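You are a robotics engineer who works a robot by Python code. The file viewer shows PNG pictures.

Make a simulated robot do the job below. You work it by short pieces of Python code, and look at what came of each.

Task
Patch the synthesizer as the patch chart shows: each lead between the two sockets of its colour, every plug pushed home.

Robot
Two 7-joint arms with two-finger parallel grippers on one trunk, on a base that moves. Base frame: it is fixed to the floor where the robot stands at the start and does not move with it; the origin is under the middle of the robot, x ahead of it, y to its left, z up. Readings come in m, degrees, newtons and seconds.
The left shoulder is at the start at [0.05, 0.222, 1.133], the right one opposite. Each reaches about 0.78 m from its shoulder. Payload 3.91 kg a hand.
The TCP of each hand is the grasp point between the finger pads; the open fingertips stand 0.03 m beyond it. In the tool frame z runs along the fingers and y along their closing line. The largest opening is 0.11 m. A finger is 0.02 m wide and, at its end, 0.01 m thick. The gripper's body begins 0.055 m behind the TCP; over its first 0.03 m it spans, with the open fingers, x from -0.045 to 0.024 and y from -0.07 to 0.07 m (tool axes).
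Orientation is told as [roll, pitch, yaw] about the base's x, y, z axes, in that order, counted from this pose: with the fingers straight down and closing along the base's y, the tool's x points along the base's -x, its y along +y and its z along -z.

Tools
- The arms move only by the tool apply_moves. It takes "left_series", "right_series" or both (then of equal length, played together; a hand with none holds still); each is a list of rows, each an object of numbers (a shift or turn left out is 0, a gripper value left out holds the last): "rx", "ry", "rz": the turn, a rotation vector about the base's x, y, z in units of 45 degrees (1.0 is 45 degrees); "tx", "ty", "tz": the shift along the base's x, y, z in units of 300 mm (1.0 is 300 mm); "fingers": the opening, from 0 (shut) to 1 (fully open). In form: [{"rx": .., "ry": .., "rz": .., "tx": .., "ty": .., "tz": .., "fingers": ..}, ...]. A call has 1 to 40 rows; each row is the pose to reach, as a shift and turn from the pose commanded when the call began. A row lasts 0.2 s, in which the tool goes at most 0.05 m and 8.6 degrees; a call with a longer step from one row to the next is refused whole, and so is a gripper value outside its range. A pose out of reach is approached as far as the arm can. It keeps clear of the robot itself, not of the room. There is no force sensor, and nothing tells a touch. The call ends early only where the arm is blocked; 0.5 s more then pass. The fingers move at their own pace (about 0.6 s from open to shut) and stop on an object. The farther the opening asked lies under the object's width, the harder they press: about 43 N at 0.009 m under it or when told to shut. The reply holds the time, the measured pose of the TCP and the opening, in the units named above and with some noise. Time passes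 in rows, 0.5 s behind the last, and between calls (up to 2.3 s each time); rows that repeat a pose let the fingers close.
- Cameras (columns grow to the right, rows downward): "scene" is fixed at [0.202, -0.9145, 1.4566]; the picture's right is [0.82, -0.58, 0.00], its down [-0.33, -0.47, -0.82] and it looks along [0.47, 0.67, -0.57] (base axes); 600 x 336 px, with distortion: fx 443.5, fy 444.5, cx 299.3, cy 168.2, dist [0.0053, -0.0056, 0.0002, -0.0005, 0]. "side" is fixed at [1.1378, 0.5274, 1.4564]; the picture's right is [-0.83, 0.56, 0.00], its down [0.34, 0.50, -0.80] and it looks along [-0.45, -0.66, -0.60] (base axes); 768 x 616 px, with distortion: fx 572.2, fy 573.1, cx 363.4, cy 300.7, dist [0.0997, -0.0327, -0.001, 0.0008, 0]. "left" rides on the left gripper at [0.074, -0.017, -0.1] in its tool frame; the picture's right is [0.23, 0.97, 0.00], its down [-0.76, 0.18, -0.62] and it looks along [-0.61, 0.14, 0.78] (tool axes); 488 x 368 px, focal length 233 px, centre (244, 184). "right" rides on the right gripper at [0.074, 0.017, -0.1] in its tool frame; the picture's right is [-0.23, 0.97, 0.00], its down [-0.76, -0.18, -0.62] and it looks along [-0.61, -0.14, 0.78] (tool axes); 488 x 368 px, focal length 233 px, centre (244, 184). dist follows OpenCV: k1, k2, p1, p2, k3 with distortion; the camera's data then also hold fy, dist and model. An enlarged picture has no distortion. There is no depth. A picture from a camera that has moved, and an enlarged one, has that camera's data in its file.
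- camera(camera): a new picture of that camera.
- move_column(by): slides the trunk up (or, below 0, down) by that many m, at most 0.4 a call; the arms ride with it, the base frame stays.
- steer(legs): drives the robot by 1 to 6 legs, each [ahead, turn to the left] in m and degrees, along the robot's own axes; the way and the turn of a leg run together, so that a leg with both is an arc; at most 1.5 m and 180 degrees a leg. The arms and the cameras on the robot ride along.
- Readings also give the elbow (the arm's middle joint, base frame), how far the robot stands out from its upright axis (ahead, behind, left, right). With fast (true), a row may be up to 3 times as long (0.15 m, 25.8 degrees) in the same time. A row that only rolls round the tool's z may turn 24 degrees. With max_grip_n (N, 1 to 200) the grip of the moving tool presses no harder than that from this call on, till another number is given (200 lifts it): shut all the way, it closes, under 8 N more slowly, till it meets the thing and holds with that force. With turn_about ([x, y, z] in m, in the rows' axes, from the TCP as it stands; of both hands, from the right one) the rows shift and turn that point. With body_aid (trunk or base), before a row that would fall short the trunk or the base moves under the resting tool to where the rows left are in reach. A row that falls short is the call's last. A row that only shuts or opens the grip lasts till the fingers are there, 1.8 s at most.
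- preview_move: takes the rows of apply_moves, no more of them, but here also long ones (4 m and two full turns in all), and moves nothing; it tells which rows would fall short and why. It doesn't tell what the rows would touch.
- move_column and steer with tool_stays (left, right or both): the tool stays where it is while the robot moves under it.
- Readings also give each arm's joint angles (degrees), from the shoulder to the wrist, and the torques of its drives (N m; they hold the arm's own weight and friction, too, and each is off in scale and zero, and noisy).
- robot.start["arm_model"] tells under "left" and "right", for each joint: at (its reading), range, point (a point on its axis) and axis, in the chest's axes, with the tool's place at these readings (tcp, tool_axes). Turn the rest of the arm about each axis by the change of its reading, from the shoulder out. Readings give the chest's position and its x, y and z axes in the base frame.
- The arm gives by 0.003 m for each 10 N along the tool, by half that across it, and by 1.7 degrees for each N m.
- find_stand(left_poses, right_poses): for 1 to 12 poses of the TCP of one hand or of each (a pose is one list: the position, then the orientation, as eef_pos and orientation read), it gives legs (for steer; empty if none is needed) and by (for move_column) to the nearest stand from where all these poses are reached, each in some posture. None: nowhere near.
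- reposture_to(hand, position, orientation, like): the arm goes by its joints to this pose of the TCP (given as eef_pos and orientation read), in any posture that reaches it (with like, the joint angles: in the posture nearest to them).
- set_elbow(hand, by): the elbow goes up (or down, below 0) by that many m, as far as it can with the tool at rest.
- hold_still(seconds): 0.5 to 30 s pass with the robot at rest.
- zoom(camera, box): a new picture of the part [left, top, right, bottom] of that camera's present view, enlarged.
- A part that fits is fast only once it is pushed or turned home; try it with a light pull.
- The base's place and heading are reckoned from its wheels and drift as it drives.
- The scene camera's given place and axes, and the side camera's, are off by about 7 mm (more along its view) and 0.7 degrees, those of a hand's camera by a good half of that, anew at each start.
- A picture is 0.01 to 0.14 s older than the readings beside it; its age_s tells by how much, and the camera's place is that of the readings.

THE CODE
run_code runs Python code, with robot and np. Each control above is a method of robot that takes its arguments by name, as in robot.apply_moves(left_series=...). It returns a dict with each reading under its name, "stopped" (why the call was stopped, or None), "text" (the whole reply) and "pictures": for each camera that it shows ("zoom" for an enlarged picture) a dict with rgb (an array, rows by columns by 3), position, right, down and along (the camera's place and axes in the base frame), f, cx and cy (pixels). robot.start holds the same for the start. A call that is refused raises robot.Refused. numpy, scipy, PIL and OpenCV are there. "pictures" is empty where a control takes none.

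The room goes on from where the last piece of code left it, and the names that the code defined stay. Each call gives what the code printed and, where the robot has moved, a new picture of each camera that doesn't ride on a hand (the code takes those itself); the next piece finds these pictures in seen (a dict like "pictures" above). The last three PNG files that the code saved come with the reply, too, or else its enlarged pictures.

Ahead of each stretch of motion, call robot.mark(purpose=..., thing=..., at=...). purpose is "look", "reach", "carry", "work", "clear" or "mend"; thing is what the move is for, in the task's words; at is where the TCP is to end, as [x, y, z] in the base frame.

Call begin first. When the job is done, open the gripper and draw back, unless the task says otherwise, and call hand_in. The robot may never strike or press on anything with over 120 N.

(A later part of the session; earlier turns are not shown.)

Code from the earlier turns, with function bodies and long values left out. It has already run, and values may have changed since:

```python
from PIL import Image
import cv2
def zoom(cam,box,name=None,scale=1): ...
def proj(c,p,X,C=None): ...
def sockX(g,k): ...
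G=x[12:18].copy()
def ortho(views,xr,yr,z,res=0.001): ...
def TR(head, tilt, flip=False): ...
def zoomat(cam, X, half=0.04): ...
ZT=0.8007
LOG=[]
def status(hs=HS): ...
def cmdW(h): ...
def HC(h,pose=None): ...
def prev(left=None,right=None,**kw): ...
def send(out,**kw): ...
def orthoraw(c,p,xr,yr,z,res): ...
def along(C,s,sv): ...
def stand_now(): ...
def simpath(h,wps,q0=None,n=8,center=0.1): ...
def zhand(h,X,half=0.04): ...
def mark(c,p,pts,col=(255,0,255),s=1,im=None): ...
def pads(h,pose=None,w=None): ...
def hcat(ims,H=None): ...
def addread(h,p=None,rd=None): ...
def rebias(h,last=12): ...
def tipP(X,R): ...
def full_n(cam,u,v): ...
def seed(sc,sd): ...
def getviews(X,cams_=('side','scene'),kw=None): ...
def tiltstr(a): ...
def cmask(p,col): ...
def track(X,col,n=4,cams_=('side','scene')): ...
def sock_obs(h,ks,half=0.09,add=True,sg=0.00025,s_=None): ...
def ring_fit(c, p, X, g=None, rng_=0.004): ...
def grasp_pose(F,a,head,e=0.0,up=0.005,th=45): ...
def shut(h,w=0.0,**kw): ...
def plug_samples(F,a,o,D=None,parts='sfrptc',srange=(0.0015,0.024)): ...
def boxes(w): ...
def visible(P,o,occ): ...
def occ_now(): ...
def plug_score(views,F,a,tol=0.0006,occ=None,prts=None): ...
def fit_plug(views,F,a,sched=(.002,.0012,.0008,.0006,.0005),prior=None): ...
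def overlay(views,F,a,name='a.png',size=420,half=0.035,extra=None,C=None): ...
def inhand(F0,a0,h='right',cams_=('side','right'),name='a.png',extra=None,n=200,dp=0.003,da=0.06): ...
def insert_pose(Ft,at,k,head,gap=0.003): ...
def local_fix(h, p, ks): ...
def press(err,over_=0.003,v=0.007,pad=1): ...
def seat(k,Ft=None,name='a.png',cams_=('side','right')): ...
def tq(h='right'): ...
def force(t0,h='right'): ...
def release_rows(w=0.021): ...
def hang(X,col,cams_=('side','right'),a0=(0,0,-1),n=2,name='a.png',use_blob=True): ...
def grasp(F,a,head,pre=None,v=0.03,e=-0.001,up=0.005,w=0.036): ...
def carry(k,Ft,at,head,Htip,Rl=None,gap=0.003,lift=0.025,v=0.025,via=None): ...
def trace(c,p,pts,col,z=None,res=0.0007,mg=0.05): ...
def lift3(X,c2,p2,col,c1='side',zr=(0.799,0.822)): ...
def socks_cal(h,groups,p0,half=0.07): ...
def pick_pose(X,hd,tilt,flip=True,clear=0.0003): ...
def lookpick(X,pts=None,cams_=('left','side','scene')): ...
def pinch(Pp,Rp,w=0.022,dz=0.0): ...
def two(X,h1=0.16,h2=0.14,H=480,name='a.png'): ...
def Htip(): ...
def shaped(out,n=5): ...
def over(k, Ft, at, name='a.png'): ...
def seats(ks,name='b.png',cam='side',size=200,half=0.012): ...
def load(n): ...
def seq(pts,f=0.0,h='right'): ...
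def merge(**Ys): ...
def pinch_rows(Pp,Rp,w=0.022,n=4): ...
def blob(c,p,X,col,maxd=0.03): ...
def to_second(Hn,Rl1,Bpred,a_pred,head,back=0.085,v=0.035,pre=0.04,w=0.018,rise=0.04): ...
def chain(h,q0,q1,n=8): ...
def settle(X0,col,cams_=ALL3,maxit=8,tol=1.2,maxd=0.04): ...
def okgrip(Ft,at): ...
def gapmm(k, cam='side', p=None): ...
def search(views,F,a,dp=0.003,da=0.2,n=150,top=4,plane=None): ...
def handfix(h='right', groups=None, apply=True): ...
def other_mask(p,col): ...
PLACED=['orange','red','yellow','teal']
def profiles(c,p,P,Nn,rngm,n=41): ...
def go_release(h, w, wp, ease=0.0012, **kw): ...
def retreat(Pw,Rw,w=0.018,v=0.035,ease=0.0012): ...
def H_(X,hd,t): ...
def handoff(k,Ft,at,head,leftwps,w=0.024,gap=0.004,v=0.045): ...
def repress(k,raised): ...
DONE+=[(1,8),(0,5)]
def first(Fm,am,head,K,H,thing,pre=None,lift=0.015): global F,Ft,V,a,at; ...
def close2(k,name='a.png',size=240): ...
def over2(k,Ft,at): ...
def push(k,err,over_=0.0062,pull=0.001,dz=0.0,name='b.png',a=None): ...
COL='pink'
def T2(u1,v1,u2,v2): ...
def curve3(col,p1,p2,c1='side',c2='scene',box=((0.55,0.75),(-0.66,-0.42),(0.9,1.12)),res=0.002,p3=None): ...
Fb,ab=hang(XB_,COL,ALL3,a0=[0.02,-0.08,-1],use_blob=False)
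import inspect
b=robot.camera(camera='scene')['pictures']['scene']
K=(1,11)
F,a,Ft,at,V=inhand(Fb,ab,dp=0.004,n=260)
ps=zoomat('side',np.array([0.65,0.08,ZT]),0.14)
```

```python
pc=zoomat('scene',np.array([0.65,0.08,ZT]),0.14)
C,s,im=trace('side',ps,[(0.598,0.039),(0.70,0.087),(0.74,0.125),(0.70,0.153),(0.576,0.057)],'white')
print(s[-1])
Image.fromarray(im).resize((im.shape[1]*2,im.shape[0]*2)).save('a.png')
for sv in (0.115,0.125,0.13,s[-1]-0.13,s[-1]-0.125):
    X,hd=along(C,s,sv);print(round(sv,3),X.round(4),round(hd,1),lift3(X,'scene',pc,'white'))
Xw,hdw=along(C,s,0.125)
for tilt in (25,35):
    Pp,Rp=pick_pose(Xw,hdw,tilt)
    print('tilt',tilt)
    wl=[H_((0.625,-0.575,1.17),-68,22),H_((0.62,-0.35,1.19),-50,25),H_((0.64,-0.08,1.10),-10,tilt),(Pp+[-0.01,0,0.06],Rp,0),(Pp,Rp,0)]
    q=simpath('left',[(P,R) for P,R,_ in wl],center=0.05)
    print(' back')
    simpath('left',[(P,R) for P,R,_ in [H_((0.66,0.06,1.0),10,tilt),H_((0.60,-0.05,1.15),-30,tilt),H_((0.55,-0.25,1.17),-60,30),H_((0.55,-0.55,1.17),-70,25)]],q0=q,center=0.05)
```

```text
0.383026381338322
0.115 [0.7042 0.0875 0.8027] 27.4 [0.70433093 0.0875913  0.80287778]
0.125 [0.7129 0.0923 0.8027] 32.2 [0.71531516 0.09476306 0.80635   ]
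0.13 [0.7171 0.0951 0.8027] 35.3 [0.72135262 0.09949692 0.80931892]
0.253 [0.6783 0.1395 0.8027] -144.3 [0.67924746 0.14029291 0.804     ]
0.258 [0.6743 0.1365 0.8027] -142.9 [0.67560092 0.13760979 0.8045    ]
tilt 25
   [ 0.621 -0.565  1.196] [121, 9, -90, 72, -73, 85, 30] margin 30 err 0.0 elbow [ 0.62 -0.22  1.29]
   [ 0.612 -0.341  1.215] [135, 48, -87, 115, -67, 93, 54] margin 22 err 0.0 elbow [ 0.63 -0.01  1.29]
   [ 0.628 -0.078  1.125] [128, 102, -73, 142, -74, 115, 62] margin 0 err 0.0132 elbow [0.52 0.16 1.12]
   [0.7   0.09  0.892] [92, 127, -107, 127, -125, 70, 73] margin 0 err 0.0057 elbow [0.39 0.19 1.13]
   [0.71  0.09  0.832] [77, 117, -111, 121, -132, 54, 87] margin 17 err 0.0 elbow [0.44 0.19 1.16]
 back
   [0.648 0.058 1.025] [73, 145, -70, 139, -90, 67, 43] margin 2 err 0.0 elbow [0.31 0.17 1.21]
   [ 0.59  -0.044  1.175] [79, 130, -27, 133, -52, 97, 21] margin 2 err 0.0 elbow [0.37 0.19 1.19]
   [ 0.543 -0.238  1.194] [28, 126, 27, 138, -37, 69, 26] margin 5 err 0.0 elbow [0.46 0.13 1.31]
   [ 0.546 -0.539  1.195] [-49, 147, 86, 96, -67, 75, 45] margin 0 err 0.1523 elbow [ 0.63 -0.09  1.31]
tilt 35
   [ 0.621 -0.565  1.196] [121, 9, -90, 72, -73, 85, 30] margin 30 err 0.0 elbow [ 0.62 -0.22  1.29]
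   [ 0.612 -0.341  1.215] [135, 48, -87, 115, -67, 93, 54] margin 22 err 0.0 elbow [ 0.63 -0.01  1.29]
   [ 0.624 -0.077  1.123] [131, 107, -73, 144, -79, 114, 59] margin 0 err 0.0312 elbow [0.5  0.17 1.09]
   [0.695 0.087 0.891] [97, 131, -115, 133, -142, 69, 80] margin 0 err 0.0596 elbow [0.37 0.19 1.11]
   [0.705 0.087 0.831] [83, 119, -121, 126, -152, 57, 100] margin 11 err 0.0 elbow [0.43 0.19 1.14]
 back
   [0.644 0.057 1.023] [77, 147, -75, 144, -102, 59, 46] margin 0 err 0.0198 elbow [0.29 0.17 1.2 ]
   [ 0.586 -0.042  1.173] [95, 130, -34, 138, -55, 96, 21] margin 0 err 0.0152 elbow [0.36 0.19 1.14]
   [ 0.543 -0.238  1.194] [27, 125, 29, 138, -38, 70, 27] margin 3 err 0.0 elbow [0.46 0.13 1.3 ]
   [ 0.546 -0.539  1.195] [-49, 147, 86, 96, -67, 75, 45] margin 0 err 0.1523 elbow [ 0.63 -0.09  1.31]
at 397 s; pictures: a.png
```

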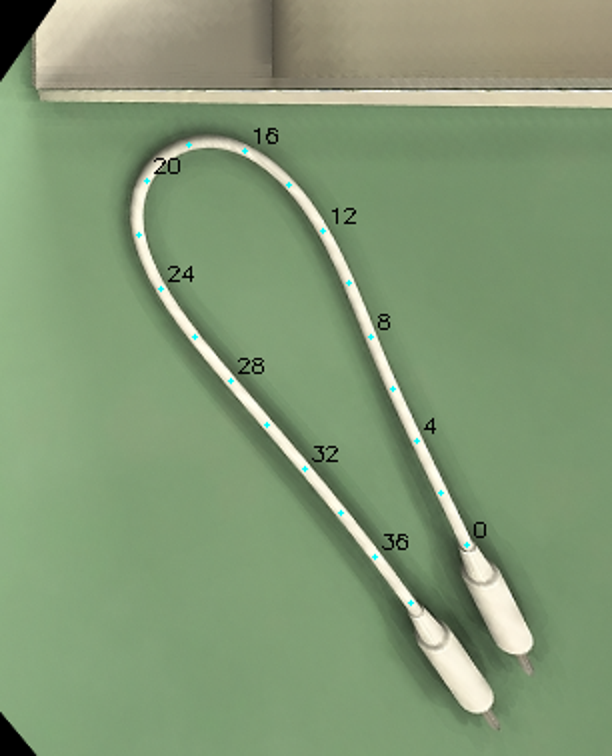

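```python
Xw,hdw=along(C,s,0.122)
for tilt in (15,22):
    Pp,Rp=pick_pose(Xw,hdw,tilt)
    print('tilt',tilt)
    wl=[H_((0.625,-0.575,1.17),-68,22),H_((0.68,-0.35,1.18),-45,18),H_((0.72,-0.10,1.10),-10,12),(Pp+[-0.005,-0.01,0.09],Rp,0),(Pp,Rp,0)]
    q=simpath('left',[(P,R) for P,R,_ in wl],center=0.05)
    print(' back')
    simpath('left',[(P,R) for P,R,_ in [H_((0.68,0.06,0.95),10,tilt),H_((0.68,-0.02,1.10),-25,15),H_((0.65,-0.12,1.16),-55,15),H_((0.57,-0.27,1.17),-70,20),H_((0.55,-0.55,1.17),-70,25)]],q0=q,center=0.05)
print([ (i,l[0]['left_joint angles'],l[0]['left_eef_pos'],l[0]['left_orientation']) for i,l in enumerate(LOG) if l[0]['left_joint angles'][1]>75][-14:])
```

```text
tilt 15
   [ 0.621 -0.565  1.196] [121, 9, -90, 72, -73, 85, 30] margin 30 err 0.0 elbow [ 0.62 -0.22  1.29]
   [ 0.674 -0.344  1.207] [132, 46, -93, 103, -68, 97, 47] margin 18 err 0.0 elbow [ 0.64 -0.03  1.28]
   [ 0.714 -0.099  1.127] [131, 88, -93, 118, -80, 115, 54] margin 0 err 0.0 elbow [0.57 0.13 1.16]
   [0.707 0.082 0.922] [96, 124, -100, 121, -108, 81, 62] margin 1 err 0.0 elbow [0.41 0.19 1.12]
   [0.712 0.092 0.832] [79, 116, -109, 114, -114, 56, 70] margin 23 err 0.0 elbow [0.44 0.19 1.15]
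 back
   [0.673 0.059 0.977] [72, 132, -77, 130, -92, 71, 44] margin 14 err 0.0 elbow [0.37 0.19 1.2 ]
   [ 0.673 -0.017  1.127] [67, 122, -38, 123, -66, 95, 18] margin 14 err 0.0 elbow [0.42 0.18 1.21]
   [ 0.646 -0.114  1.187] [38, 118, -1, 120, -49, 95, 5] margin 18 err 0.0 elbow [0.47 0.15 1.26]
   [ 0.567 -0.261  1.196] [10, 132, 34, 127, -34, 73, 11] margin 15 err 0.0 elbow [0.49 0.09 1.34]
   [ 0.546 -0.539  1.195] [-49, 147, 86, 96, -67, 75, 45] margin 0 err 0.1523 elbow [ 0.63 -0.09  1.31]
tilt 22
   [ 0.621 -0.565  1.196] [121, 9, -90, 72, -73, 85, 30] margin 30 err 0.0 elbow [ 0.62 -0.22  1.29]
   [ 0.674 -0.344  1.207] [132, 46, -93, 103, -68, 97, 47] margin 18 err 0.0 elbow [ 0.64 -0.03  1.28]
   [ 0.714 -0.099  1.127] [131, 88, -93, 118, -80, 115, 54] margin 0 err 0.0 elbow [0.57 0.13 1.16]
   [0.703 0.08  0.922] [96, 126, -101, 127, -117, 78, 67] margin 1 err 0.0 elbow [0.39 0.19 1.12]
   [0.708 0.09  0.832] [79, 118, -112, 120, -127, 54, 80] margin 17 err 0.0 elbow [0.43 0.19 1.15]
 back
   [0.67  0.058 0.976] [70, 137, -79, 135, -98, 62, 47] margin 9 err 0.0 elbow [0.35 0.18 1.21]
   [ 0.673 -0.017  1.127] [65, 123, -38, 123, -65, 93, 17] margin 9 err 0.0 elbow [0.42 0.18 1.21]
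   [ 0.646 -0.114  1.187] [38, 119, -1, 120, -49, 94, 4] margin 19 err 0.0 elbow [0.47 0.15 1.26]
   [ 0.567 -0.261  1.196] [11, 132, 34, 127, -34, 73, 11] margin 15 err 0.0 elbow [0.49 0.09 1.34]
   [ 0.546 -0.539  1.195] [-49, 147, 86, 96, -67, 75, 45] margin 0 err 0.1523 elbow [ 0.63 -0.09  1.31]
[(50, [69.4, 87.4, -82.5, 118.7, -97.0, 78.9, -28.3], [0.7153, -0.1208, 0.8815], [0.2, 0.1, 86.7]), (51, [63.7, 84.4, -85.8, 115.4, -101.9, 71.4, -27.4], [0.7166, -0.1212, 0.8314], [0.3, 0.0, 86.8]), (73, [80.6, 119.4, -105.6, 89.1, -84.8, 66.5, -146.3], [0.6928, 0.2076, 0.8502], [0.2, -0.1, 32.5]), (74, [80.6, 119.3, -105.6, 89.0, -84.8, 66.5, -146.4], [0.6923, 0.208, 0.8506], [0.2, -0.1, 32.5]), (75, [80.6, 119.3, -105.5, 89.0, -84.8, 66.5, -146.4], [0.6929, 0.208, 0.8504], [0.2, -0.1, 32.5]), (76, [80.6, 119.4, -105.4, 89.0, -84.8, 66.6, -146.4], [0.6928, 0.2081, 0.8503], [0.2, -0.1, 32.5]), (77, [80.6, 119.4, -105.5, 89.0, -84.8, 66.5, -146.4], [0.6927, 0.2068, 0.8519], [0.2, -0.1, 32.5]), (78, [80.6, 119.4, -105.4, 89.0, -84.8, 66.6, -146.4], [0.6931, 0.2074, 0.8502], [0.2, 0.0, 32.5]), (79, [80.8, 117.7, -109.4, 87.6, -84.2, 62.9, -146.6], [0.6942, 0.2075, 0.8301], [0.2, 0.0, 32.5]), (80, [44.4, 129.6, -51.5, 68.4, -51.7, 105.9, -113.6], [0.6795, 0.2104, 1.1469], [0.1, 13.9, 79.7]), (81, [66.0, 132.1, -37.3, 114.5, -39.8, 89.0, -37.4], [0.6428, -0.0246, 1.1841], [0.2, 30.1, 109.8]), (82, [125.9, 75.2, -68.7, 132.1, -57.7, 96.0, 32.1], [0.5832, -0.2283, 1.1943], [-0.1, 29.9, 111.4]), (95, [96.7, 115.1, -118.6, 132.8, -103.5, 66.4, -24.8], [0.6369, -0.0585, 0.8524], [0.0, 10.1, 103.0]), (96, [95.5, 112.6, -121.7, 130.3, -105.2, 62.3, -24.2], [0.6417, -0.0577, 0.8316], [0.0, 10.1, 103.0])]
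at 397 s; pictures: none, as the robot has not moved
```

```python
Xw,hdw=along(C,s,0.252);hdw+=180;print(Xw,hdw)
tilt=15
Pp,Rp=pick_pose(Xw,hdw,tilt)
wl=[H_((0.625,-0.575,1.165),-68,22),H_((0.68,-0.35,1.17),-42,22),H_((0.715,-0.10,1.09),-5,20),(Pp+[0.005,-0.02,0.10],Rp,0),(Pp+[0,0,0.02],Rp,0)]
q=simpath('left',[(P,R) for P,R,_ in wl],center=0.05)
wl=[(P,R,0.024) for P,R,_ in wl[:-2]]+[(P,R,0.022) for P,R,_ in wl[-2:]]
prev(left=wl,v=0.045,ramp=2.5)
for hd in (0,4):
    Pi,Ri=insert_pose(Ft,at,K,hd,0.004);simpath('right',[(Pi+[0,0,0.03],Ri),(Pi,Ri),(Pi-[0,0,0.025],Ri)],center=0.05)
print(sockX(G,K),cmdW('right')[0],Pi)
```

```text
[0.67916604 0.14012247 0.8026999 ] 35.38254133127927
   [ 0.621 -0.565  1.191] [121, 9, -90, 73, -73, 85, 30] margin 30 err 0.0 elbow [ 0.62 -0.22  1.29]
   [ 0.672 -0.343  1.196] [131, 48, -93, 108, -72, 94, 52] margin 21 err 0.0 elbow [ 0.64 -0.02  1.28]
   [ 0.705 -0.099  1.116] [129, 92, -91, 127, -86, 112, 61] margin 3 err 0.0 elbow [0.56 0.14 1.14]
   [0.685 0.121 0.932] [95, 130, -96, 121, -107, 82, 59] margin 4 err 0.0 elbow [0.37 0.19 1.12]
   [0.68  0.141 0.852] [80, 127, -107, 115, -110, 58, 64] margin 17 err 0.0 elbow [0.39 0.19 1.16]
24 rows: every row is in reach
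   [ 0.695 -0.636  0.942] [65, 30, -67, 91, 50, -58, 26] margin 33 err 0.0 elbow [ 0.28 -0.72  1.03]
   [ 0.695 -0.636  0.912] [62, 29, -68, 89, 47, -55, 26] margin 52 err 0.0 elbow [ 0.28 -0.72  1.02]
   [ 0.695 -0.636  0.887] [59, 29, -68, 88, 45, -52, 26] margin 52 err 0.0 elbow [ 0.28 -0.71  1.01]
   [ 0.695 -0.637  0.942] [66, 30, -67, 90, 54, -56, 20] margin 33 err 0.0 elbow [ 0.28 -0.72  1.03]
   [ 0.695 -0.637  0.912] [62, 30, -67, 88, 52, -53, 19] margin 53 err 0.0 elbow [ 0.28 -0.72  1.02]
   [ 0.695 -0.637  0.887] [60, 29, -68, 86, 50, -50, 19] margin 52 err 0.0 elbow [ 0.27 -0.71  1.01]
[ 0.70925069 -0.63545751  0.86037715] [ 0.63069965 -0.61946799  0.99019927] [ 0.69478591 -0.63654491  0.91157245]
at 397 s; pictures: scene, side
```

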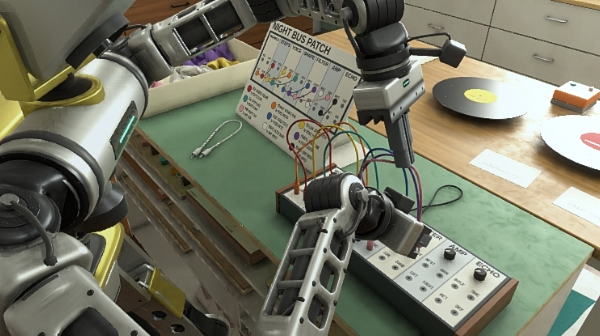

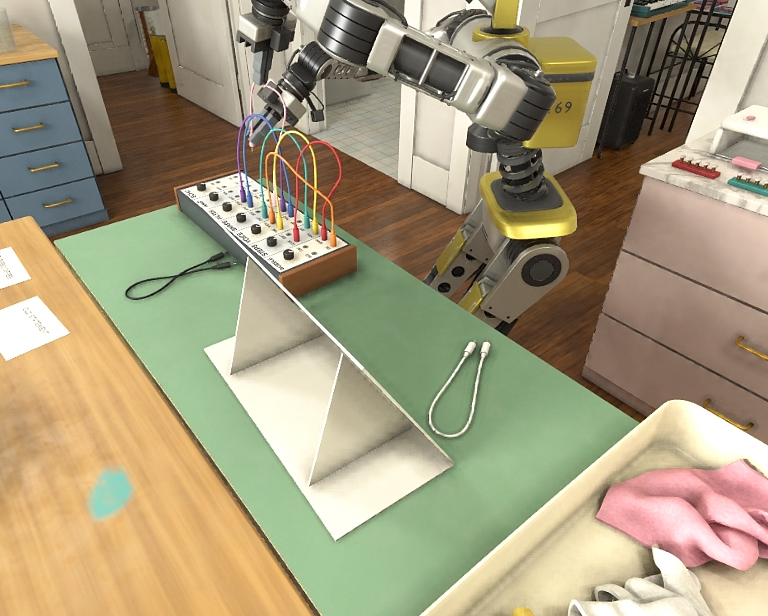

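```python
robot.mark(purpose='carry',thing='second plug of the pink lead to AMP GAIN',at=insert_pose(Ft,at,K,2,0.004)[0].tolist())
handoff(K,Ft,at,2,wl)
err,a=over2(K,Ft,at)
```

```text
left [0.6794, 0.1461, 0.854] [-0.1, 15.0, -145.0] w 0.0225 q [104, 133, -114, 115, -117, 73, 56] elb [0.36 0.19 1.08] dev [0.5 1.6 1.5] [ 0.1  0.1 -0. ]
right [0.688, -0.6329, 0.9109] [0.4, -45.5, 1.4] w 0.0104 q [62, 30, -67, 89, 50, -54, 22] elb [ 0.28 -0.72  1.02] dev [-0.7 -0.3 -0.7] [ 0.3 -0.   0. ]
t 402.8 base [0.2269, -0.2639, -33.0] chest z 1.137
sockets 8 hand shift mm [-0.7 -0.8 -0.4] turn deg [ 0.15  0.01 -0.03] rms 0.35
plug [ 0.7092 -0.6362  0.8775] tilt x 0.3 y 0.2 score 21.8 in tool [13.4  0.  34.4] ay 0.001 pitch 45.2
fit err [-0.02 -0.66  3.11]
hand shift [-0.05 -0.05  0.08] tip - socket mm [-0.07 -0.71  3.2 ] sockets [(1, 10), (1, 11), (1, 12)] score 21.4 res 0.5
at 403 s; pictures: scene, side, a.png
```

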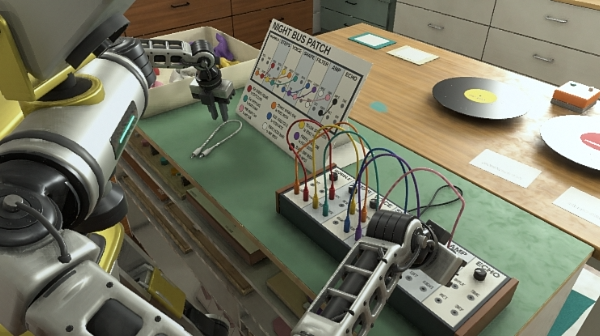

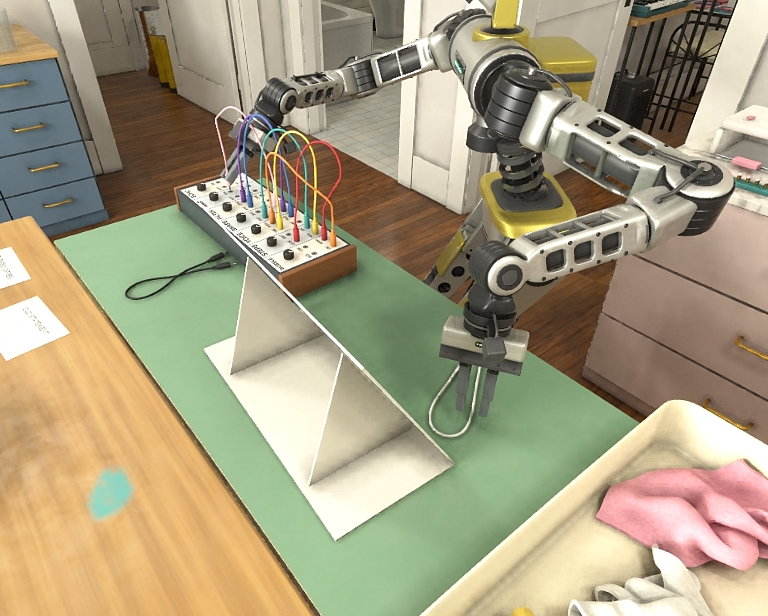

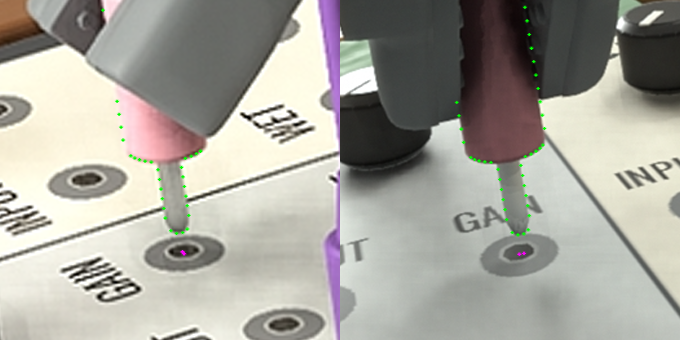

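```python
robot.mark(purpose='work',thing='push the pink plug home in AMP GAIN',at=(cmdW('right')[0]-[0,0,0.018]).tolist())
home=push(K,err,a=a,pull=0.001)
lookpick(Xw)
```

```text
pressed dev [-0.2 -1.1  5. ] force [ 1.4  0.3 -7.9] gap 0.4
pulled dev [ 0.5 -1.2 -2.1] force [-0.  -0.3 -0.3] w 0.0104 gap 0.3
at 405 s; pictures: scene, side, b.png, a.png
```

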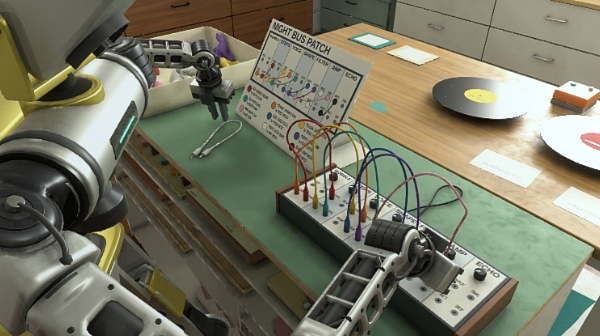

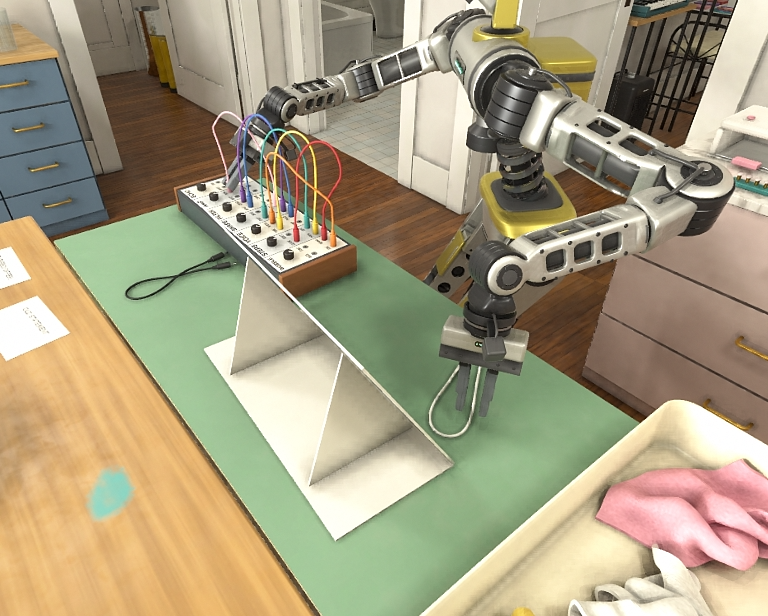

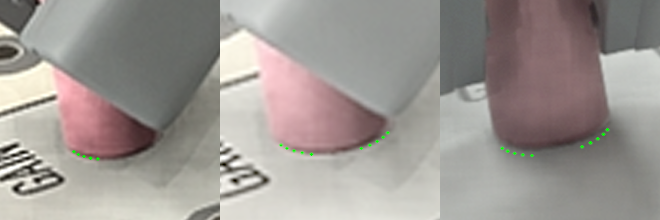

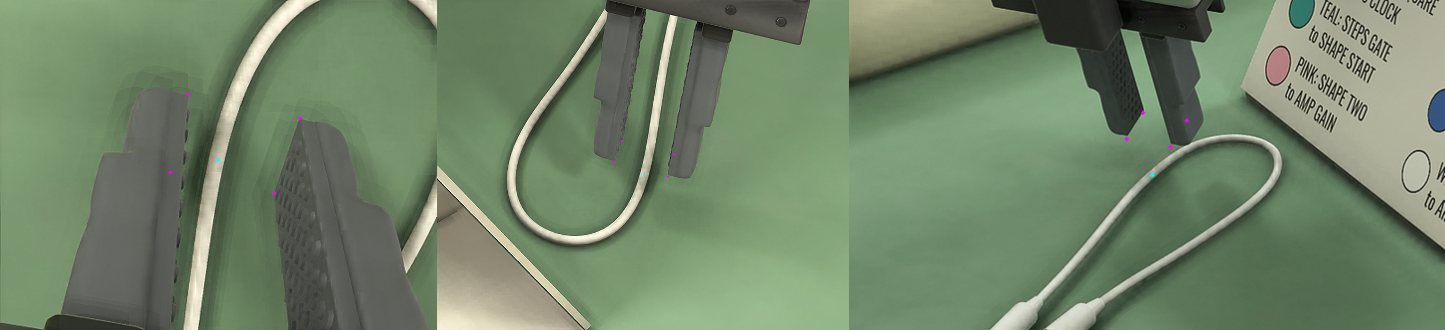

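```python
DONE.append(K);PLACED.append('pink');COL='white'
Pw,Rw=np.array([0.525,-0.665,0.965]),TR(8,45)
simpath('right',[(cmdW('right')[0]+[-0.06,0,0.035],cmdW('right')[1]),(Pw,Rw)],center=0.05)
robot.mark(purpose='reach',thing='white lead',at=Pp.tolist())
send(merge(right=retreat(Pw,Rw),left=pinch_rows(Pp+[0,0,-0.0008],Rp)));status()
print([ (k,gapmm(k)) for k in DONE])
a_,b_=two(np.array([0.66,-0.55,0.97]),0.17,0.15,H=560)
lp=zoomat('left',Xw,0.04);Image.fromarray(np.asarray(lp['rgb'],np.uint8)).save('b.png')
```

```text
[ 0.634 -0.636  0.93 ] [59, 40, -64, 105, 49, -58, 27] margin 39 err 0.0 elbow [ 0.23 -0.74  1.02]
   [ 0.525 -0.665  0.965] [57, 64, -59, 123, 67, -54, 17] margin 21 err 0.0 elbow [ 0.11 -0.76  1.06]
left [0.6788, 0.1448, 0.8336] [-0.1, 15.0, -145.0] w 0.0016 q [106, 133, -119, 114, -120, 70, 57] elb [0.37 0.19 1.08] dev [-0.1  0.3  1.9] [ 0.1  0.1 -0. ]
right [0.5183, -0.6599, 0.9641] [0.1, -45.2, 7.7] w 0.0352 q [56, 64, -60, 123, 66, -53, 17] elb [ 0.11 -0.76  1.07] dev [-0.4  0.7 -0.9] [ 0.1 -0.2  0.1]
t 407.8 base [0.2269, -0.2639, -33.0] chest z 1.1385
[((0, 0), 0.2), ((0, 1), 0.4), ((0, 2), 0.3), ((0, 3), 0.3), ((1, 2), 0.4), ((1, 4), 0.3), ((1, 5), 0.4), ((1, 6), 0.4), ((1, 8), 0.3), ((0, 5), 0.4), ((1, 9), 0.5), ((0, 6), 0.4), ((0, 7), 0.2), ((1, 11), 0.3)]
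at 408 s; pictures: scene, side, a.png, b.png
```

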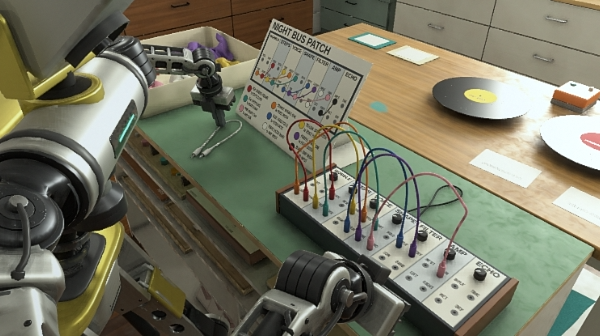

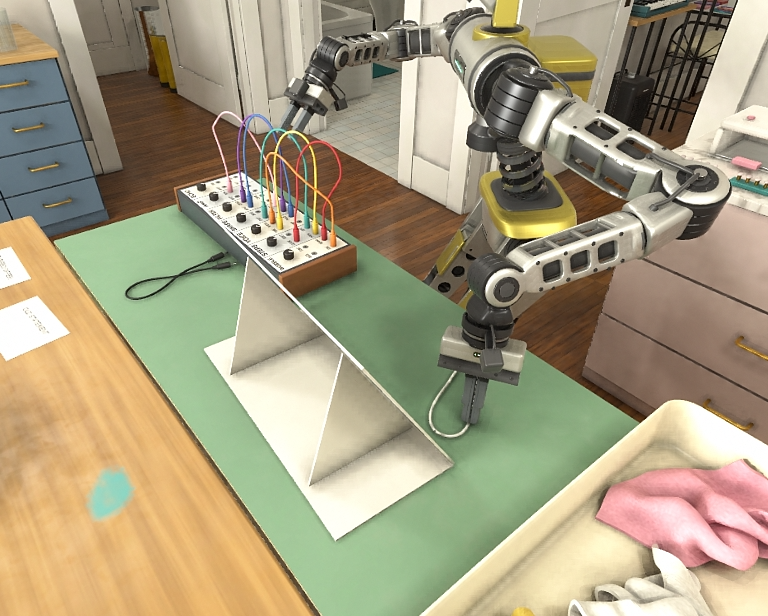

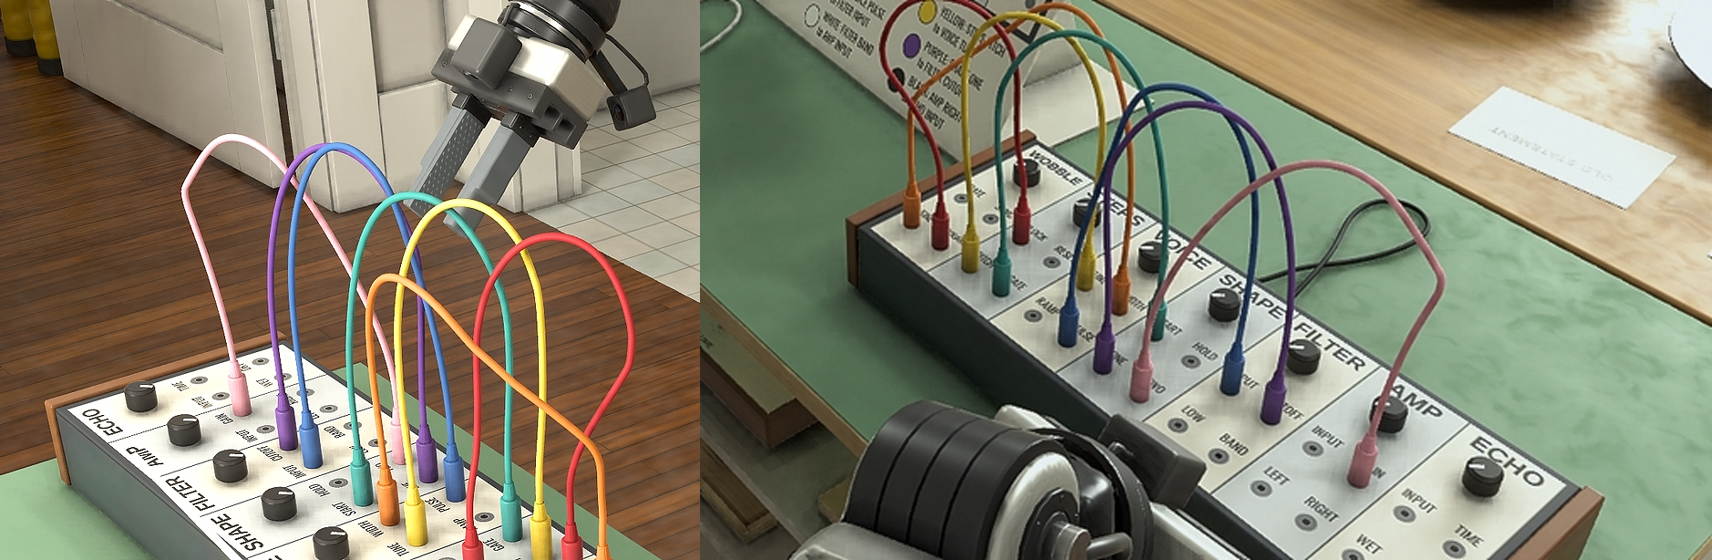

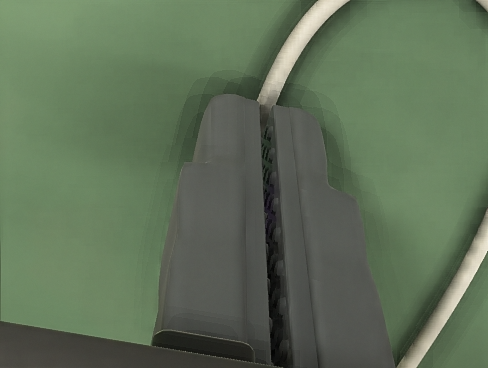

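```python
import matplotlib
matplotlib.use('Agg')
import matplotlib.pyplot as plt
def arches(cols,name='a.png'):
    X0=np.array([0.67,-0.49,0.97]);pa=zoomat('side',X0,0.19);pb=zoomat('scene',X0,0.17)
    g=np.stack(np.meshgrid(np.arange(0.54,0.8,0.003),np.arange(-0.75,-0.25,0.003),np.arange(0.89,1.11,0.003),indexing='ij'),-1).reshape(-1,3)
    U=[proj(c,p,g).astype(int) for c,p in(('side',pa),('scene',pb))];out={}
    for col in cols:
        ok=np.ones(len(g),bool)
        for u,p in zip(U,(pa,pb)):
            m=cv2.dilate(cmask(p,col).astype(np.uint8),np.ones((3,3)))>0;ins=(u[:,0]>=0)&(u[:,1]>=0)&(u[:,0]<m.shape[1])&(u[:,1]<m.shape[0])
            ok&=ins;ok[ins]&=m[u[ins,1],u[ins,0]]
        out[col]=g[ok]
    return out
try:
    A=arches(['red','yellow','teal','blue','purple','pink'])
    fig,ax=plt.subplots(1,2,figsize=(13,6))
    for col,P in A.items():
        if len(P)>6000: print(col,len(P));continue
        ax[0].plot(-P[:,1],P[:,0],'.',ms=2,color=col);ax[1].plot(P[:,0],P[:,2],'.',ms=2,color=col)
    for k in DONE+[(0,9),(1,10),(0,11),(1,12)]: S=sockX(G,k);ax[0].plot(-S[1],S[0],'ko')
    for x_ in ax:x_.grid();x_.set_aspect('equal')
    plt.savefig('a.png',dpi=90)
except Exception as e: print(e)
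```

```text
Traceback (most recent call last):
  File "code132", line 1, in <module>
    import matplotlib
ModuleNotFoundError: No module named 'matplotlib'
at 408 s; pictures: none, as the robot has not moved
```

```python
def arches(cols):
    X0=np.array([0.67,-0.49,0.97]);pa=zoomat('side',X0,0.19);pb=zoomat('scene',X0,0.17)
    g=np.stack(np.meshgrid(np.arange(0.54,0.8,0.003),np.arange(-0.75,-0.25,0.003),np.arange(0.89,1.11,0.003),indexing='ij'),-1).reshape(-1,3)
    U=[proj(c,p,g).astype(int) for c,p in(('side',pa),('scene',pb))];out={}
    for col in cols:
        ok=np.ones(len(g),bool)
        for u,p in zip(U,(pa,pb)):
            m=cv2.dilate(cmask(p,col).astype(np.uint8),np.ones((3,3)))>0;ins=(u[:,0]>=0)&(u[:,1]>=0)&(u[:,0]<m.shape[1])&(u[:,1]<m.shape[0])
            ok&=ins;ok[ins]&=m[u[ins,1],u[ins,0]]
        out[col]=g[ok]
    return out
RGB=dict(red=(220,0,0),yellow=(210,190,0),teal=(0,160,140),blue=(0,80,255),purple=(130,0,200),pink=(255,130,180),orange=(255,120,0),white=(150,150,150),black=(0,0,0))
def drawA(A,name='a.png'):
    im=np.full((600,1600,3),255,np.uint8);sc=2000
    f1=lambda P:(int((-P[1]-0.25)*sc),int((0.8-P[0])*sc));f2=lambda P:(int(1020+(P[0]-0.52)*sc),int((1.13-P[2])*sc))
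    for v in np.arange(0.55,0.8,0.05):
        y=f1([v,0,0])[1];im[y,:1000]=200;cv2.putText(im,'%.2f'%v,(0,y),0,.5,(0,0,0));x=f2([v,0,1])[0];im[:,x]=200;cv2.putText(im,'%.2f'%v,(x,12),0,.5,(0,0,0))
    for v in np.arange(-0.7,-0.25,0.05): x=f1([0,v,0])[0];im[:,x]=200;cv2.putText(im,'%.2f'%v,(x,12),0,.5,(0,0,0))
    for v in np.arange(0.85,1.12,0.05): y=f2([0.6,0,v])[1];im[y,1020:]=200;cv2.putText(im,'%.2f'%v,(1020,y),0,.5,(0,0,0))
    for col,P in A.items():
        print(col,len(P))
        if len(P)>8000: continue
        for p in P: cv2.circle(im,f1(p),1,RGB[col],-1);cv2.circle(im,f2(p),1,RGB[col],-1)
    for k in DONE+[(0,9),(1,10),(0,11),(1,12)]: cv2.circle(im,f1(sockX(G,k)),10,(0,0,0),1 if k in DONE else 3)
    Image.fromarray(im).save(name)
A=arches(['red','yellow','teal','blue','purple','pink']);drawA(A)
```

```text
red 3604
yellow 3204
teal 804
blue 664
purple 504
pink 1065
at 408 s; pictures: a.png
```

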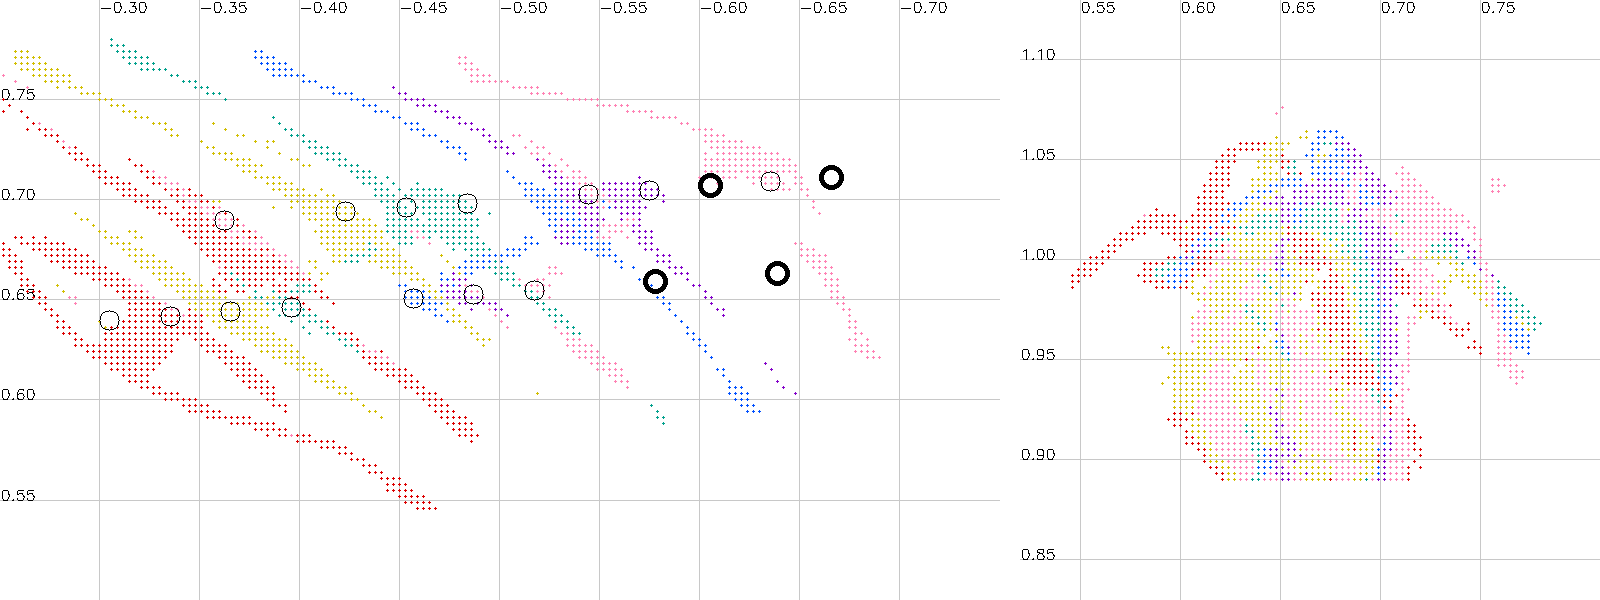

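```python
pr=zoom('right',[0,0,487,367]);cr=HC('right')
Image.fromarray(np.asarray(pr['rgb'],np.uint8)).resize((976,736)).save('b.png')
B={}
for col,P in A.items():
    u=proj(cr,pr,P).astype(int);m=cv2.dilate(cmask(pr,col).astype(np.uint8),np.ones((7,7)))>0
    ins=(u[:,0]>=0)&(u[:,1]>=0)&(u[:,0]<m.shape[1])&(u[:,1]<m.shape[0])&(((P-cr[0])@cr[1][:,2])>0)
    ok=~ins;ok[ins]=m[u[ins,1],u[ins,0]];B[col]=P[ok&ins]
drawA(B)
```

```text
red 304
yellow 110
teal 69
blue 45
purple 61
pink 172
at 408 s; pictures: b.png, a.png
```

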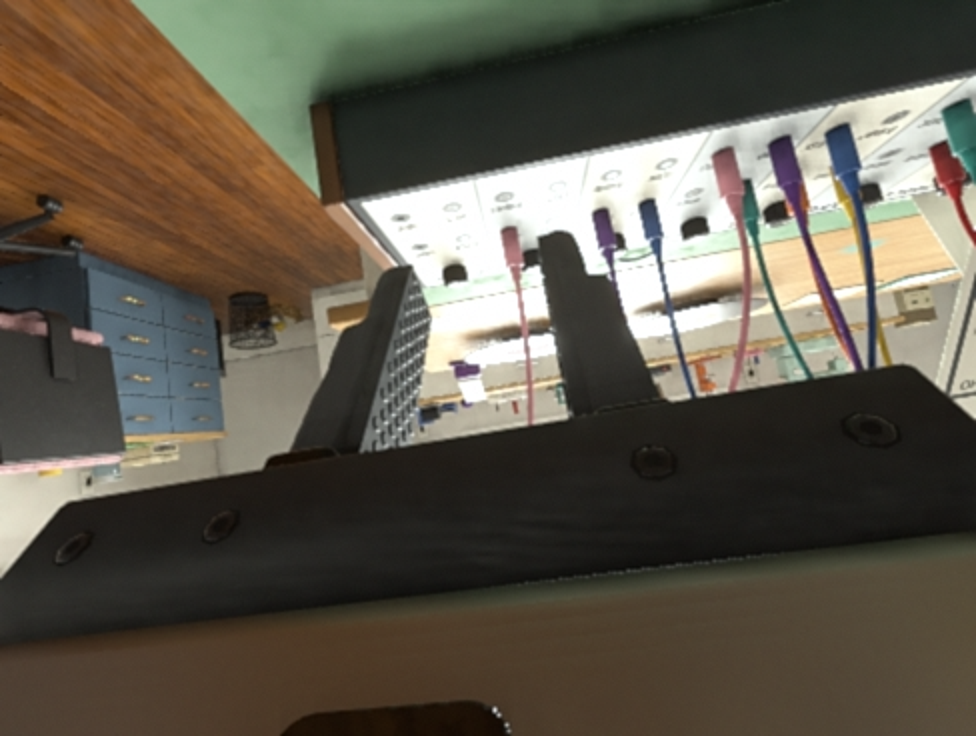

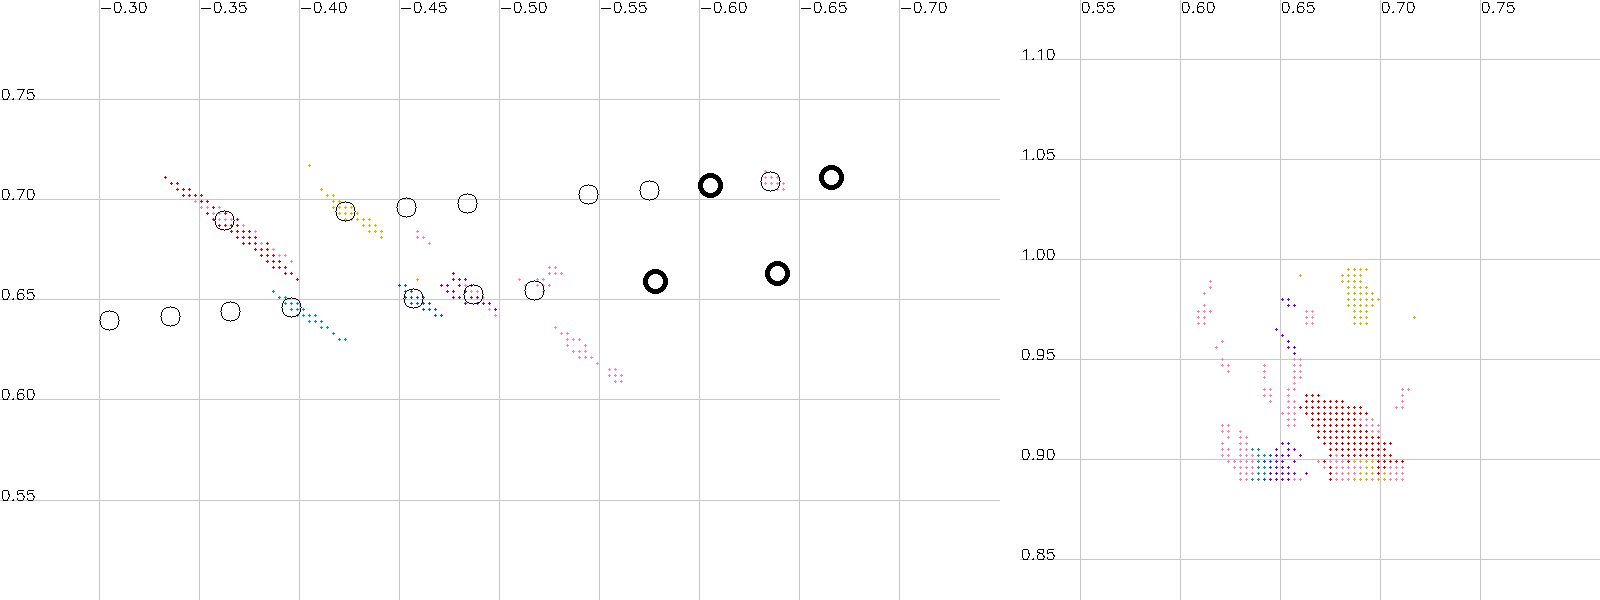

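```python
wl=[H_((0.675,0.125,0.85),32,15),H_((0.665,0.04,0.97),5,14),H_((0.66,-0.06,1.09),-30,14),H_((0.62,-0.17,1.16),-55,18),H_((0.555,-0.30,1.175),-68,24),H_((0.55,-0.48,1.17),-70,25),H_((0.575,-0.60,1.165),-70,25)]
for c in (0.0,0.02,0.05):
    print(c);simpath('left',[(P,R) for P,R,_ in wl],center=c)
prev(left=wl,v=0.034,ramp=3)
for i in range(95,100): print(LOG[i][0]['left_joint angles'],LOG[i][0]['left_eef_pos'],LOG[i][0]['left_orientation'])
```

```text
0.0
   [0.669 0.121 0.877] [103, 135, -110, 122, -116, 77, 55] margin 12 err 0.0 elbow [0.35 0.19 1.09]
   [0.658 0.039 0.997] [102, 130, -85, 134, -95, 95, 40] margin 10 err 0.0 elbow [0.38 0.19 1.1 ]
   [ 0.654 -0.057  1.117] [107, 105, -63, 130, -71, 113, 31] margin 2 err 0.0 elbow [0.5  0.17 1.13]
   [ 0.615 -0.163  1.187] [113, 79, -56, 127, -58, 115, 37] margin 0 err 0.0 elbow [0.6  0.1  1.18]
   [ 0.551 -0.289  1.201] [116, 54, -57, 129, -60, 102, 51] margin 2 err 0.0 elbow [ 0.65 -0.    1.23]
   [ 0.546 -0.469  1.195] [115, 23, -71, 106, -79, 94, 51] margin 14 err 0.0 elbow [ 0.66 -0.16  1.26]
   [ 0.571 -0.589  1.19 ] [113, 4, -76, 76, -86, 90, 38] margin 21 err 0.0 elbow [ 0.62 -0.25  1.26]
0.02
   [0.669 0.121 0.877] [94, 133, -108, 122, -113, 70, 58] margin 14 err 0.0 elbow [0.36 0.19 1.12]
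   [0.658 0.039 0.997] [87, 131, -78, 134, -91, 85, 41] margin 10 err 0.0 elbow [0.37 0.19 1.15]
   [ 0.654 -0.057  1.117] [83, 110, -45, 130, -68, 104, 27] margin 9 err 0.0 elbow [0.47 0.18 1.16]
   [ 0.615 -0.163  1.187] [102, 78, -43, 127, -58, 115, 38] margin 0 err 0.0181 elbow [0.61 0.1  1.17]
   [ 0.551 -0.289  1.201] [115, 53, -56, 129, -60, 103, 51] margin 0 err 0.0026 elbow [ 0.66 -0.01  1.23]
   [ 0.546 -0.469  1.195] [118, 24, -74, 106, -77, 91, 50] margin 14 err 0.0 elbow [ 0.65 -0.15  1.27]
   [ 0.571 -0.589  1.19 ] [117, 5, -82, 76, -81, 86, 38] margin 25 err 0.0 elbow [ 0.61 -0.24  1.28]
0.05
   [0.669 0.121 0.877] [83, 131, -104, 122, -110, 63, 61] margin 15 err 0.0 elbow [0.37 0.19 1.16]
   [0.658 0.039 0.997] [75, 133, -73, 134, -88, 76, 41] margin 10 err 0.0 elbow [0.36 0.19 1.19]
   [ 0.654 -0.057  1.117] [68, 118, -36, 130, -65, 95, 23] margin 9 err 0.0 elbow [0.44 0.18 1.2 ]
   [ 0.615 -0.163  1.187] [31, 118, 12, 127, -47, 89, 17] margin 14 err 0.0 elbow [0.49 0.15 1.27]
   [ 0.551 -0.289  1.201] [6, 134, 42, 129, -36, 68, 21] margin 13 err 0.0 elbow [0.5  0.07 1.35]
   [ 0.546 -0.469  1.195] [-40, 147, 80, 107, -60, 71, 43] margin 0 err 0.0613 elbow [ 0.61 -0.07  1.34]
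   [ 0.571 -0.589  1.19 ] [-55, 147, 88, 88, -72, 76, 42] margin 0 err 0.2131 elbow [ 0.65 -0.1   1.29]
31 rows: left hand would fall short: row 25, 26, 27, 28, 29, 30, 31 (row 25: joint 2 at its end (1 is at the shoulder); short by 0.018 m and 0.0 degrees; another posture of the arm reaches the last pose; with body_aid the robot looks for a place from which the rows are in reach)
[96.7, 115.1, -118.6, 132.8, -103.5, 66.4, -24.8] [0.6369, -0.0585, 0.8524] [0.0, 10.1, 103.0]
[95.5, 112.6, -121.7, 130.3, -105.2, 62.3, -24.2] [0.6417, -0.0577, 0.8316] [0.0, 10.1, 103.0]
[119.0, 9.4, -87.9, 70.6, -73.0, 89.1, 26.7] [0.6213, -0.5532, 1.1859] [-0.1, 18.2, 109.5]
[119.1, -1.1, -87.6, 56.1, -74.0, 88.8, 22.9] [0.6124, -0.6021, 1.1966] [0.1, 19.8, 109.6]
[119.1, -1.2, -87.6, 56.0, -73.9, 88.8, 22.9] [0.6121, -0.6021, 1.1967] [0.1, 19.7, 109.6]
at 408 s; pictures: scene, side
```

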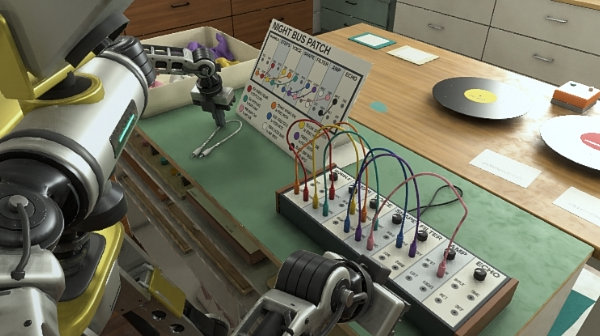

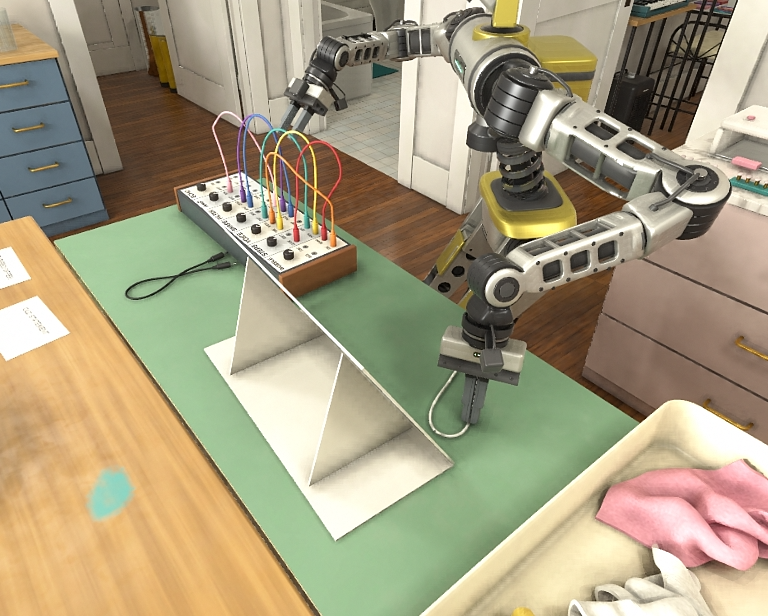

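```python
tail=[H_((0.555,-0.32,1.165),-68,24),H_((0.55,-0.48,1.17),-70,25),H_((0.575,-0.60,1.165),-70,25)]
VAR={
'a':[H_((0.675,0.125,0.85),32,15),H_((0.655,0.02,0.93),10,12),H_((0.64,-0.10,1.02),-20,12),H_((0.60,-0.21,1.11),-50,16)],
'b':[H_((0.675,0.125,0.845),32,15),H_((0.655,0.0,0.90),10,12),H_((0.635,-0.12,0.99),-20,10),H_((0.59,-0.22,1.09),-50,14)],
'c':[H_((0.675,0.125,0.85),32,15),H_((0.665,0.02,0.94),20,14),H_((0.66,-0.10,1.04),-5,16),H_((0.61,-0.22,1.12),-40,18)],
'd':[H_((0.675,0.125,0.85),30,15),H_((0.655,0.02,0.93),-10,14),H_((0.64,-0.10,1.02),-50,16),H_((0.60,-0.21,1.11),-66,20)],
}
for n_,w_ in VAR.items():
    print(n_);prev(left=w_+tail,v=0.034,ramp=3)
    simpath('left',[(P,R) for P,R,_ in w_+tail],center=0.03)
```

```text
a
30 rows: every row is in reach
   [0.669 0.121 0.877] [90, 132, -106, 122, -112, 68, 59] margin 15 err 0.0 elbow [0.36 0.19 1.13]
   [0.649 0.019 0.957] [81, 129, -84, 138, -97, 78, 53] margin 6 err 0.0 elbow [0.38 0.19 1.17]
   [ 0.635 -0.098  1.047] [79, 108, -55, 143, -77, 94, 49] margin 1 err 0.0 elbow [0.48 0.18 1.16]
   [ 0.595 -0.204  1.137] [93, 71, -42, 137, -63, 113, 54] margin 1 err 0.0 elbow [0.63 0.07 1.16]
   [ 0.551 -0.309  1.191] [112, 49, -57, 129, -64, 102, 53] margin 3 err 0.0 elbow [ 0.66 -0.03  1.23]
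   [ 0.546 -0.469  1.195] [118, 24, -75, 106, -76, 91, 50] margin 15 err 0.0 elbow [ 0.65 -0.15  1.28]
   [ 0.571 -0.589  1.19 ] [119, 5, -84, 76, -79, 85, 38] margin 25 err 0.0 elbow [ 0.61 -0.24  1.28]
b
30 rows: every row is in reach
   [0.669 0.121 0.872] [90, 132, -107, 121, -113, 67, 60] margin 15 err 0.0 elbow [0.36 0.19 1.13]
   [ 0.649 -0.001  0.927] [81, 125, -91, 139, -104, 74, 60] margin 5 err 0.0 elbow [0.4  0.19 1.16]
   [ 0.63  -0.118  1.018] [82, 103, -63, 144, -82, 93, 55] margin 0 err 0.008 elbow [0.51 0.17 1.15]
   [ 0.586 -0.215  1.117] [98, 71, -52, 139, -64, 108, 57] margin 0 err 0.0069 elbow [0.63 0.07 1.17]
   [ 0.551 -0.309  1.191] [115, 51, -60, 129, -63, 100, 52] margin 6 err 0.0 elbow [ 0.66 -0.02  1.23]
   [ 0.546 -0.469  1.195] [120, 24, -76, 106, -75, 89, 50] margin 16 err 0.0 elbow [ 0.65 -0.15  1.28]
   [ 0.571 -0.589  1.19 ] [119, 5, -84, 76, -78, 84, 38] margin 26 err 0.0 elbow [ 0.61 -0.24  1.28]
c
30 rows: every row is in reach
   [0.669 0.121 0.877] [90, 132, -106, 122, -112, 68, 59] margin 15 err 0.0 elbow [0.36 0.19 1.13]
   [0.659 0.018 0.967] [82, 127, -82, 138, -99, 81, 65] margin 6 err 0.0 elbow [0.39 0.19 1.16]
   [ 0.652 -0.099  1.067] [80, 103, -51, 141, -80, 100, 66] margin 2 err 0.0 elbow [0.51 0.17 1.16]
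   [ 0.603 -0.214  1.147] [97, 67, -46, 135, -66, 114, 65] margin 0 err 0.0 elbow [0.64 0.05 1.17]
   [ 0.551 -0.309  1.191] [113, 50, -58, 129, -64, 101, 53] margin 2 err 0.0 elbow [ 0.66 -0.02  1.23]
   [ 0.546 -0.469  1.195] [119, 24, -75, 106, -76, 90, 50] margin 15 err 0.0 elbow [ 0.65 -0.15  1.28]
   [ 0.571 -0.589  1.19 ] [119, 5, -84, 76, -79, 84, 38] margin 26 err 0.0 elbow [ 0.61 -0.24  1.28]
d
31 rows: every row is in reach
   [0.669 0.121 0.877] [90, 132, -106, 122, -112, 67, 57] margin 15 err 0.0 elbow [0.36 0.19 1.13]
   [0.648 0.021 0.957] [81, 133, -85, 137, -94, 72, 28] margin 7 err 0.0 elbow [0.36 0.19 1.17]
   [ 0.635 -0.094  1.047] [81, 116, -59, 141, -72, 86, 11] margin 2 err 0.0 elbow [0.45 0.19 1.17]
   [ 0.596 -0.201  1.136] [87, 78, -37, 137, -62, 106, 33] margin 3 err 0.0 elbow [0.61 0.1  1.15]
   [ 0.551 -0.309  1.191] [112, 49, -56, 129, -64, 103, 53] margin 7 err 0.0 elbow [ 0.67 -0.03  1.23]
   [ 0.546 -0.469  1.195] [118, 24, -75, 106, -76, 91, 50] margin 14 err 0.0 elbow [ 0.65 -0.15  1.28]
   [ 0.571 -0.589  1.19 ] [118, 5, -84, 76, -79, 85, 38] margin 25 err 0.0 elbow [ 0.61 -0.24  1.28]
at 408 s; pictures: scene, side
```

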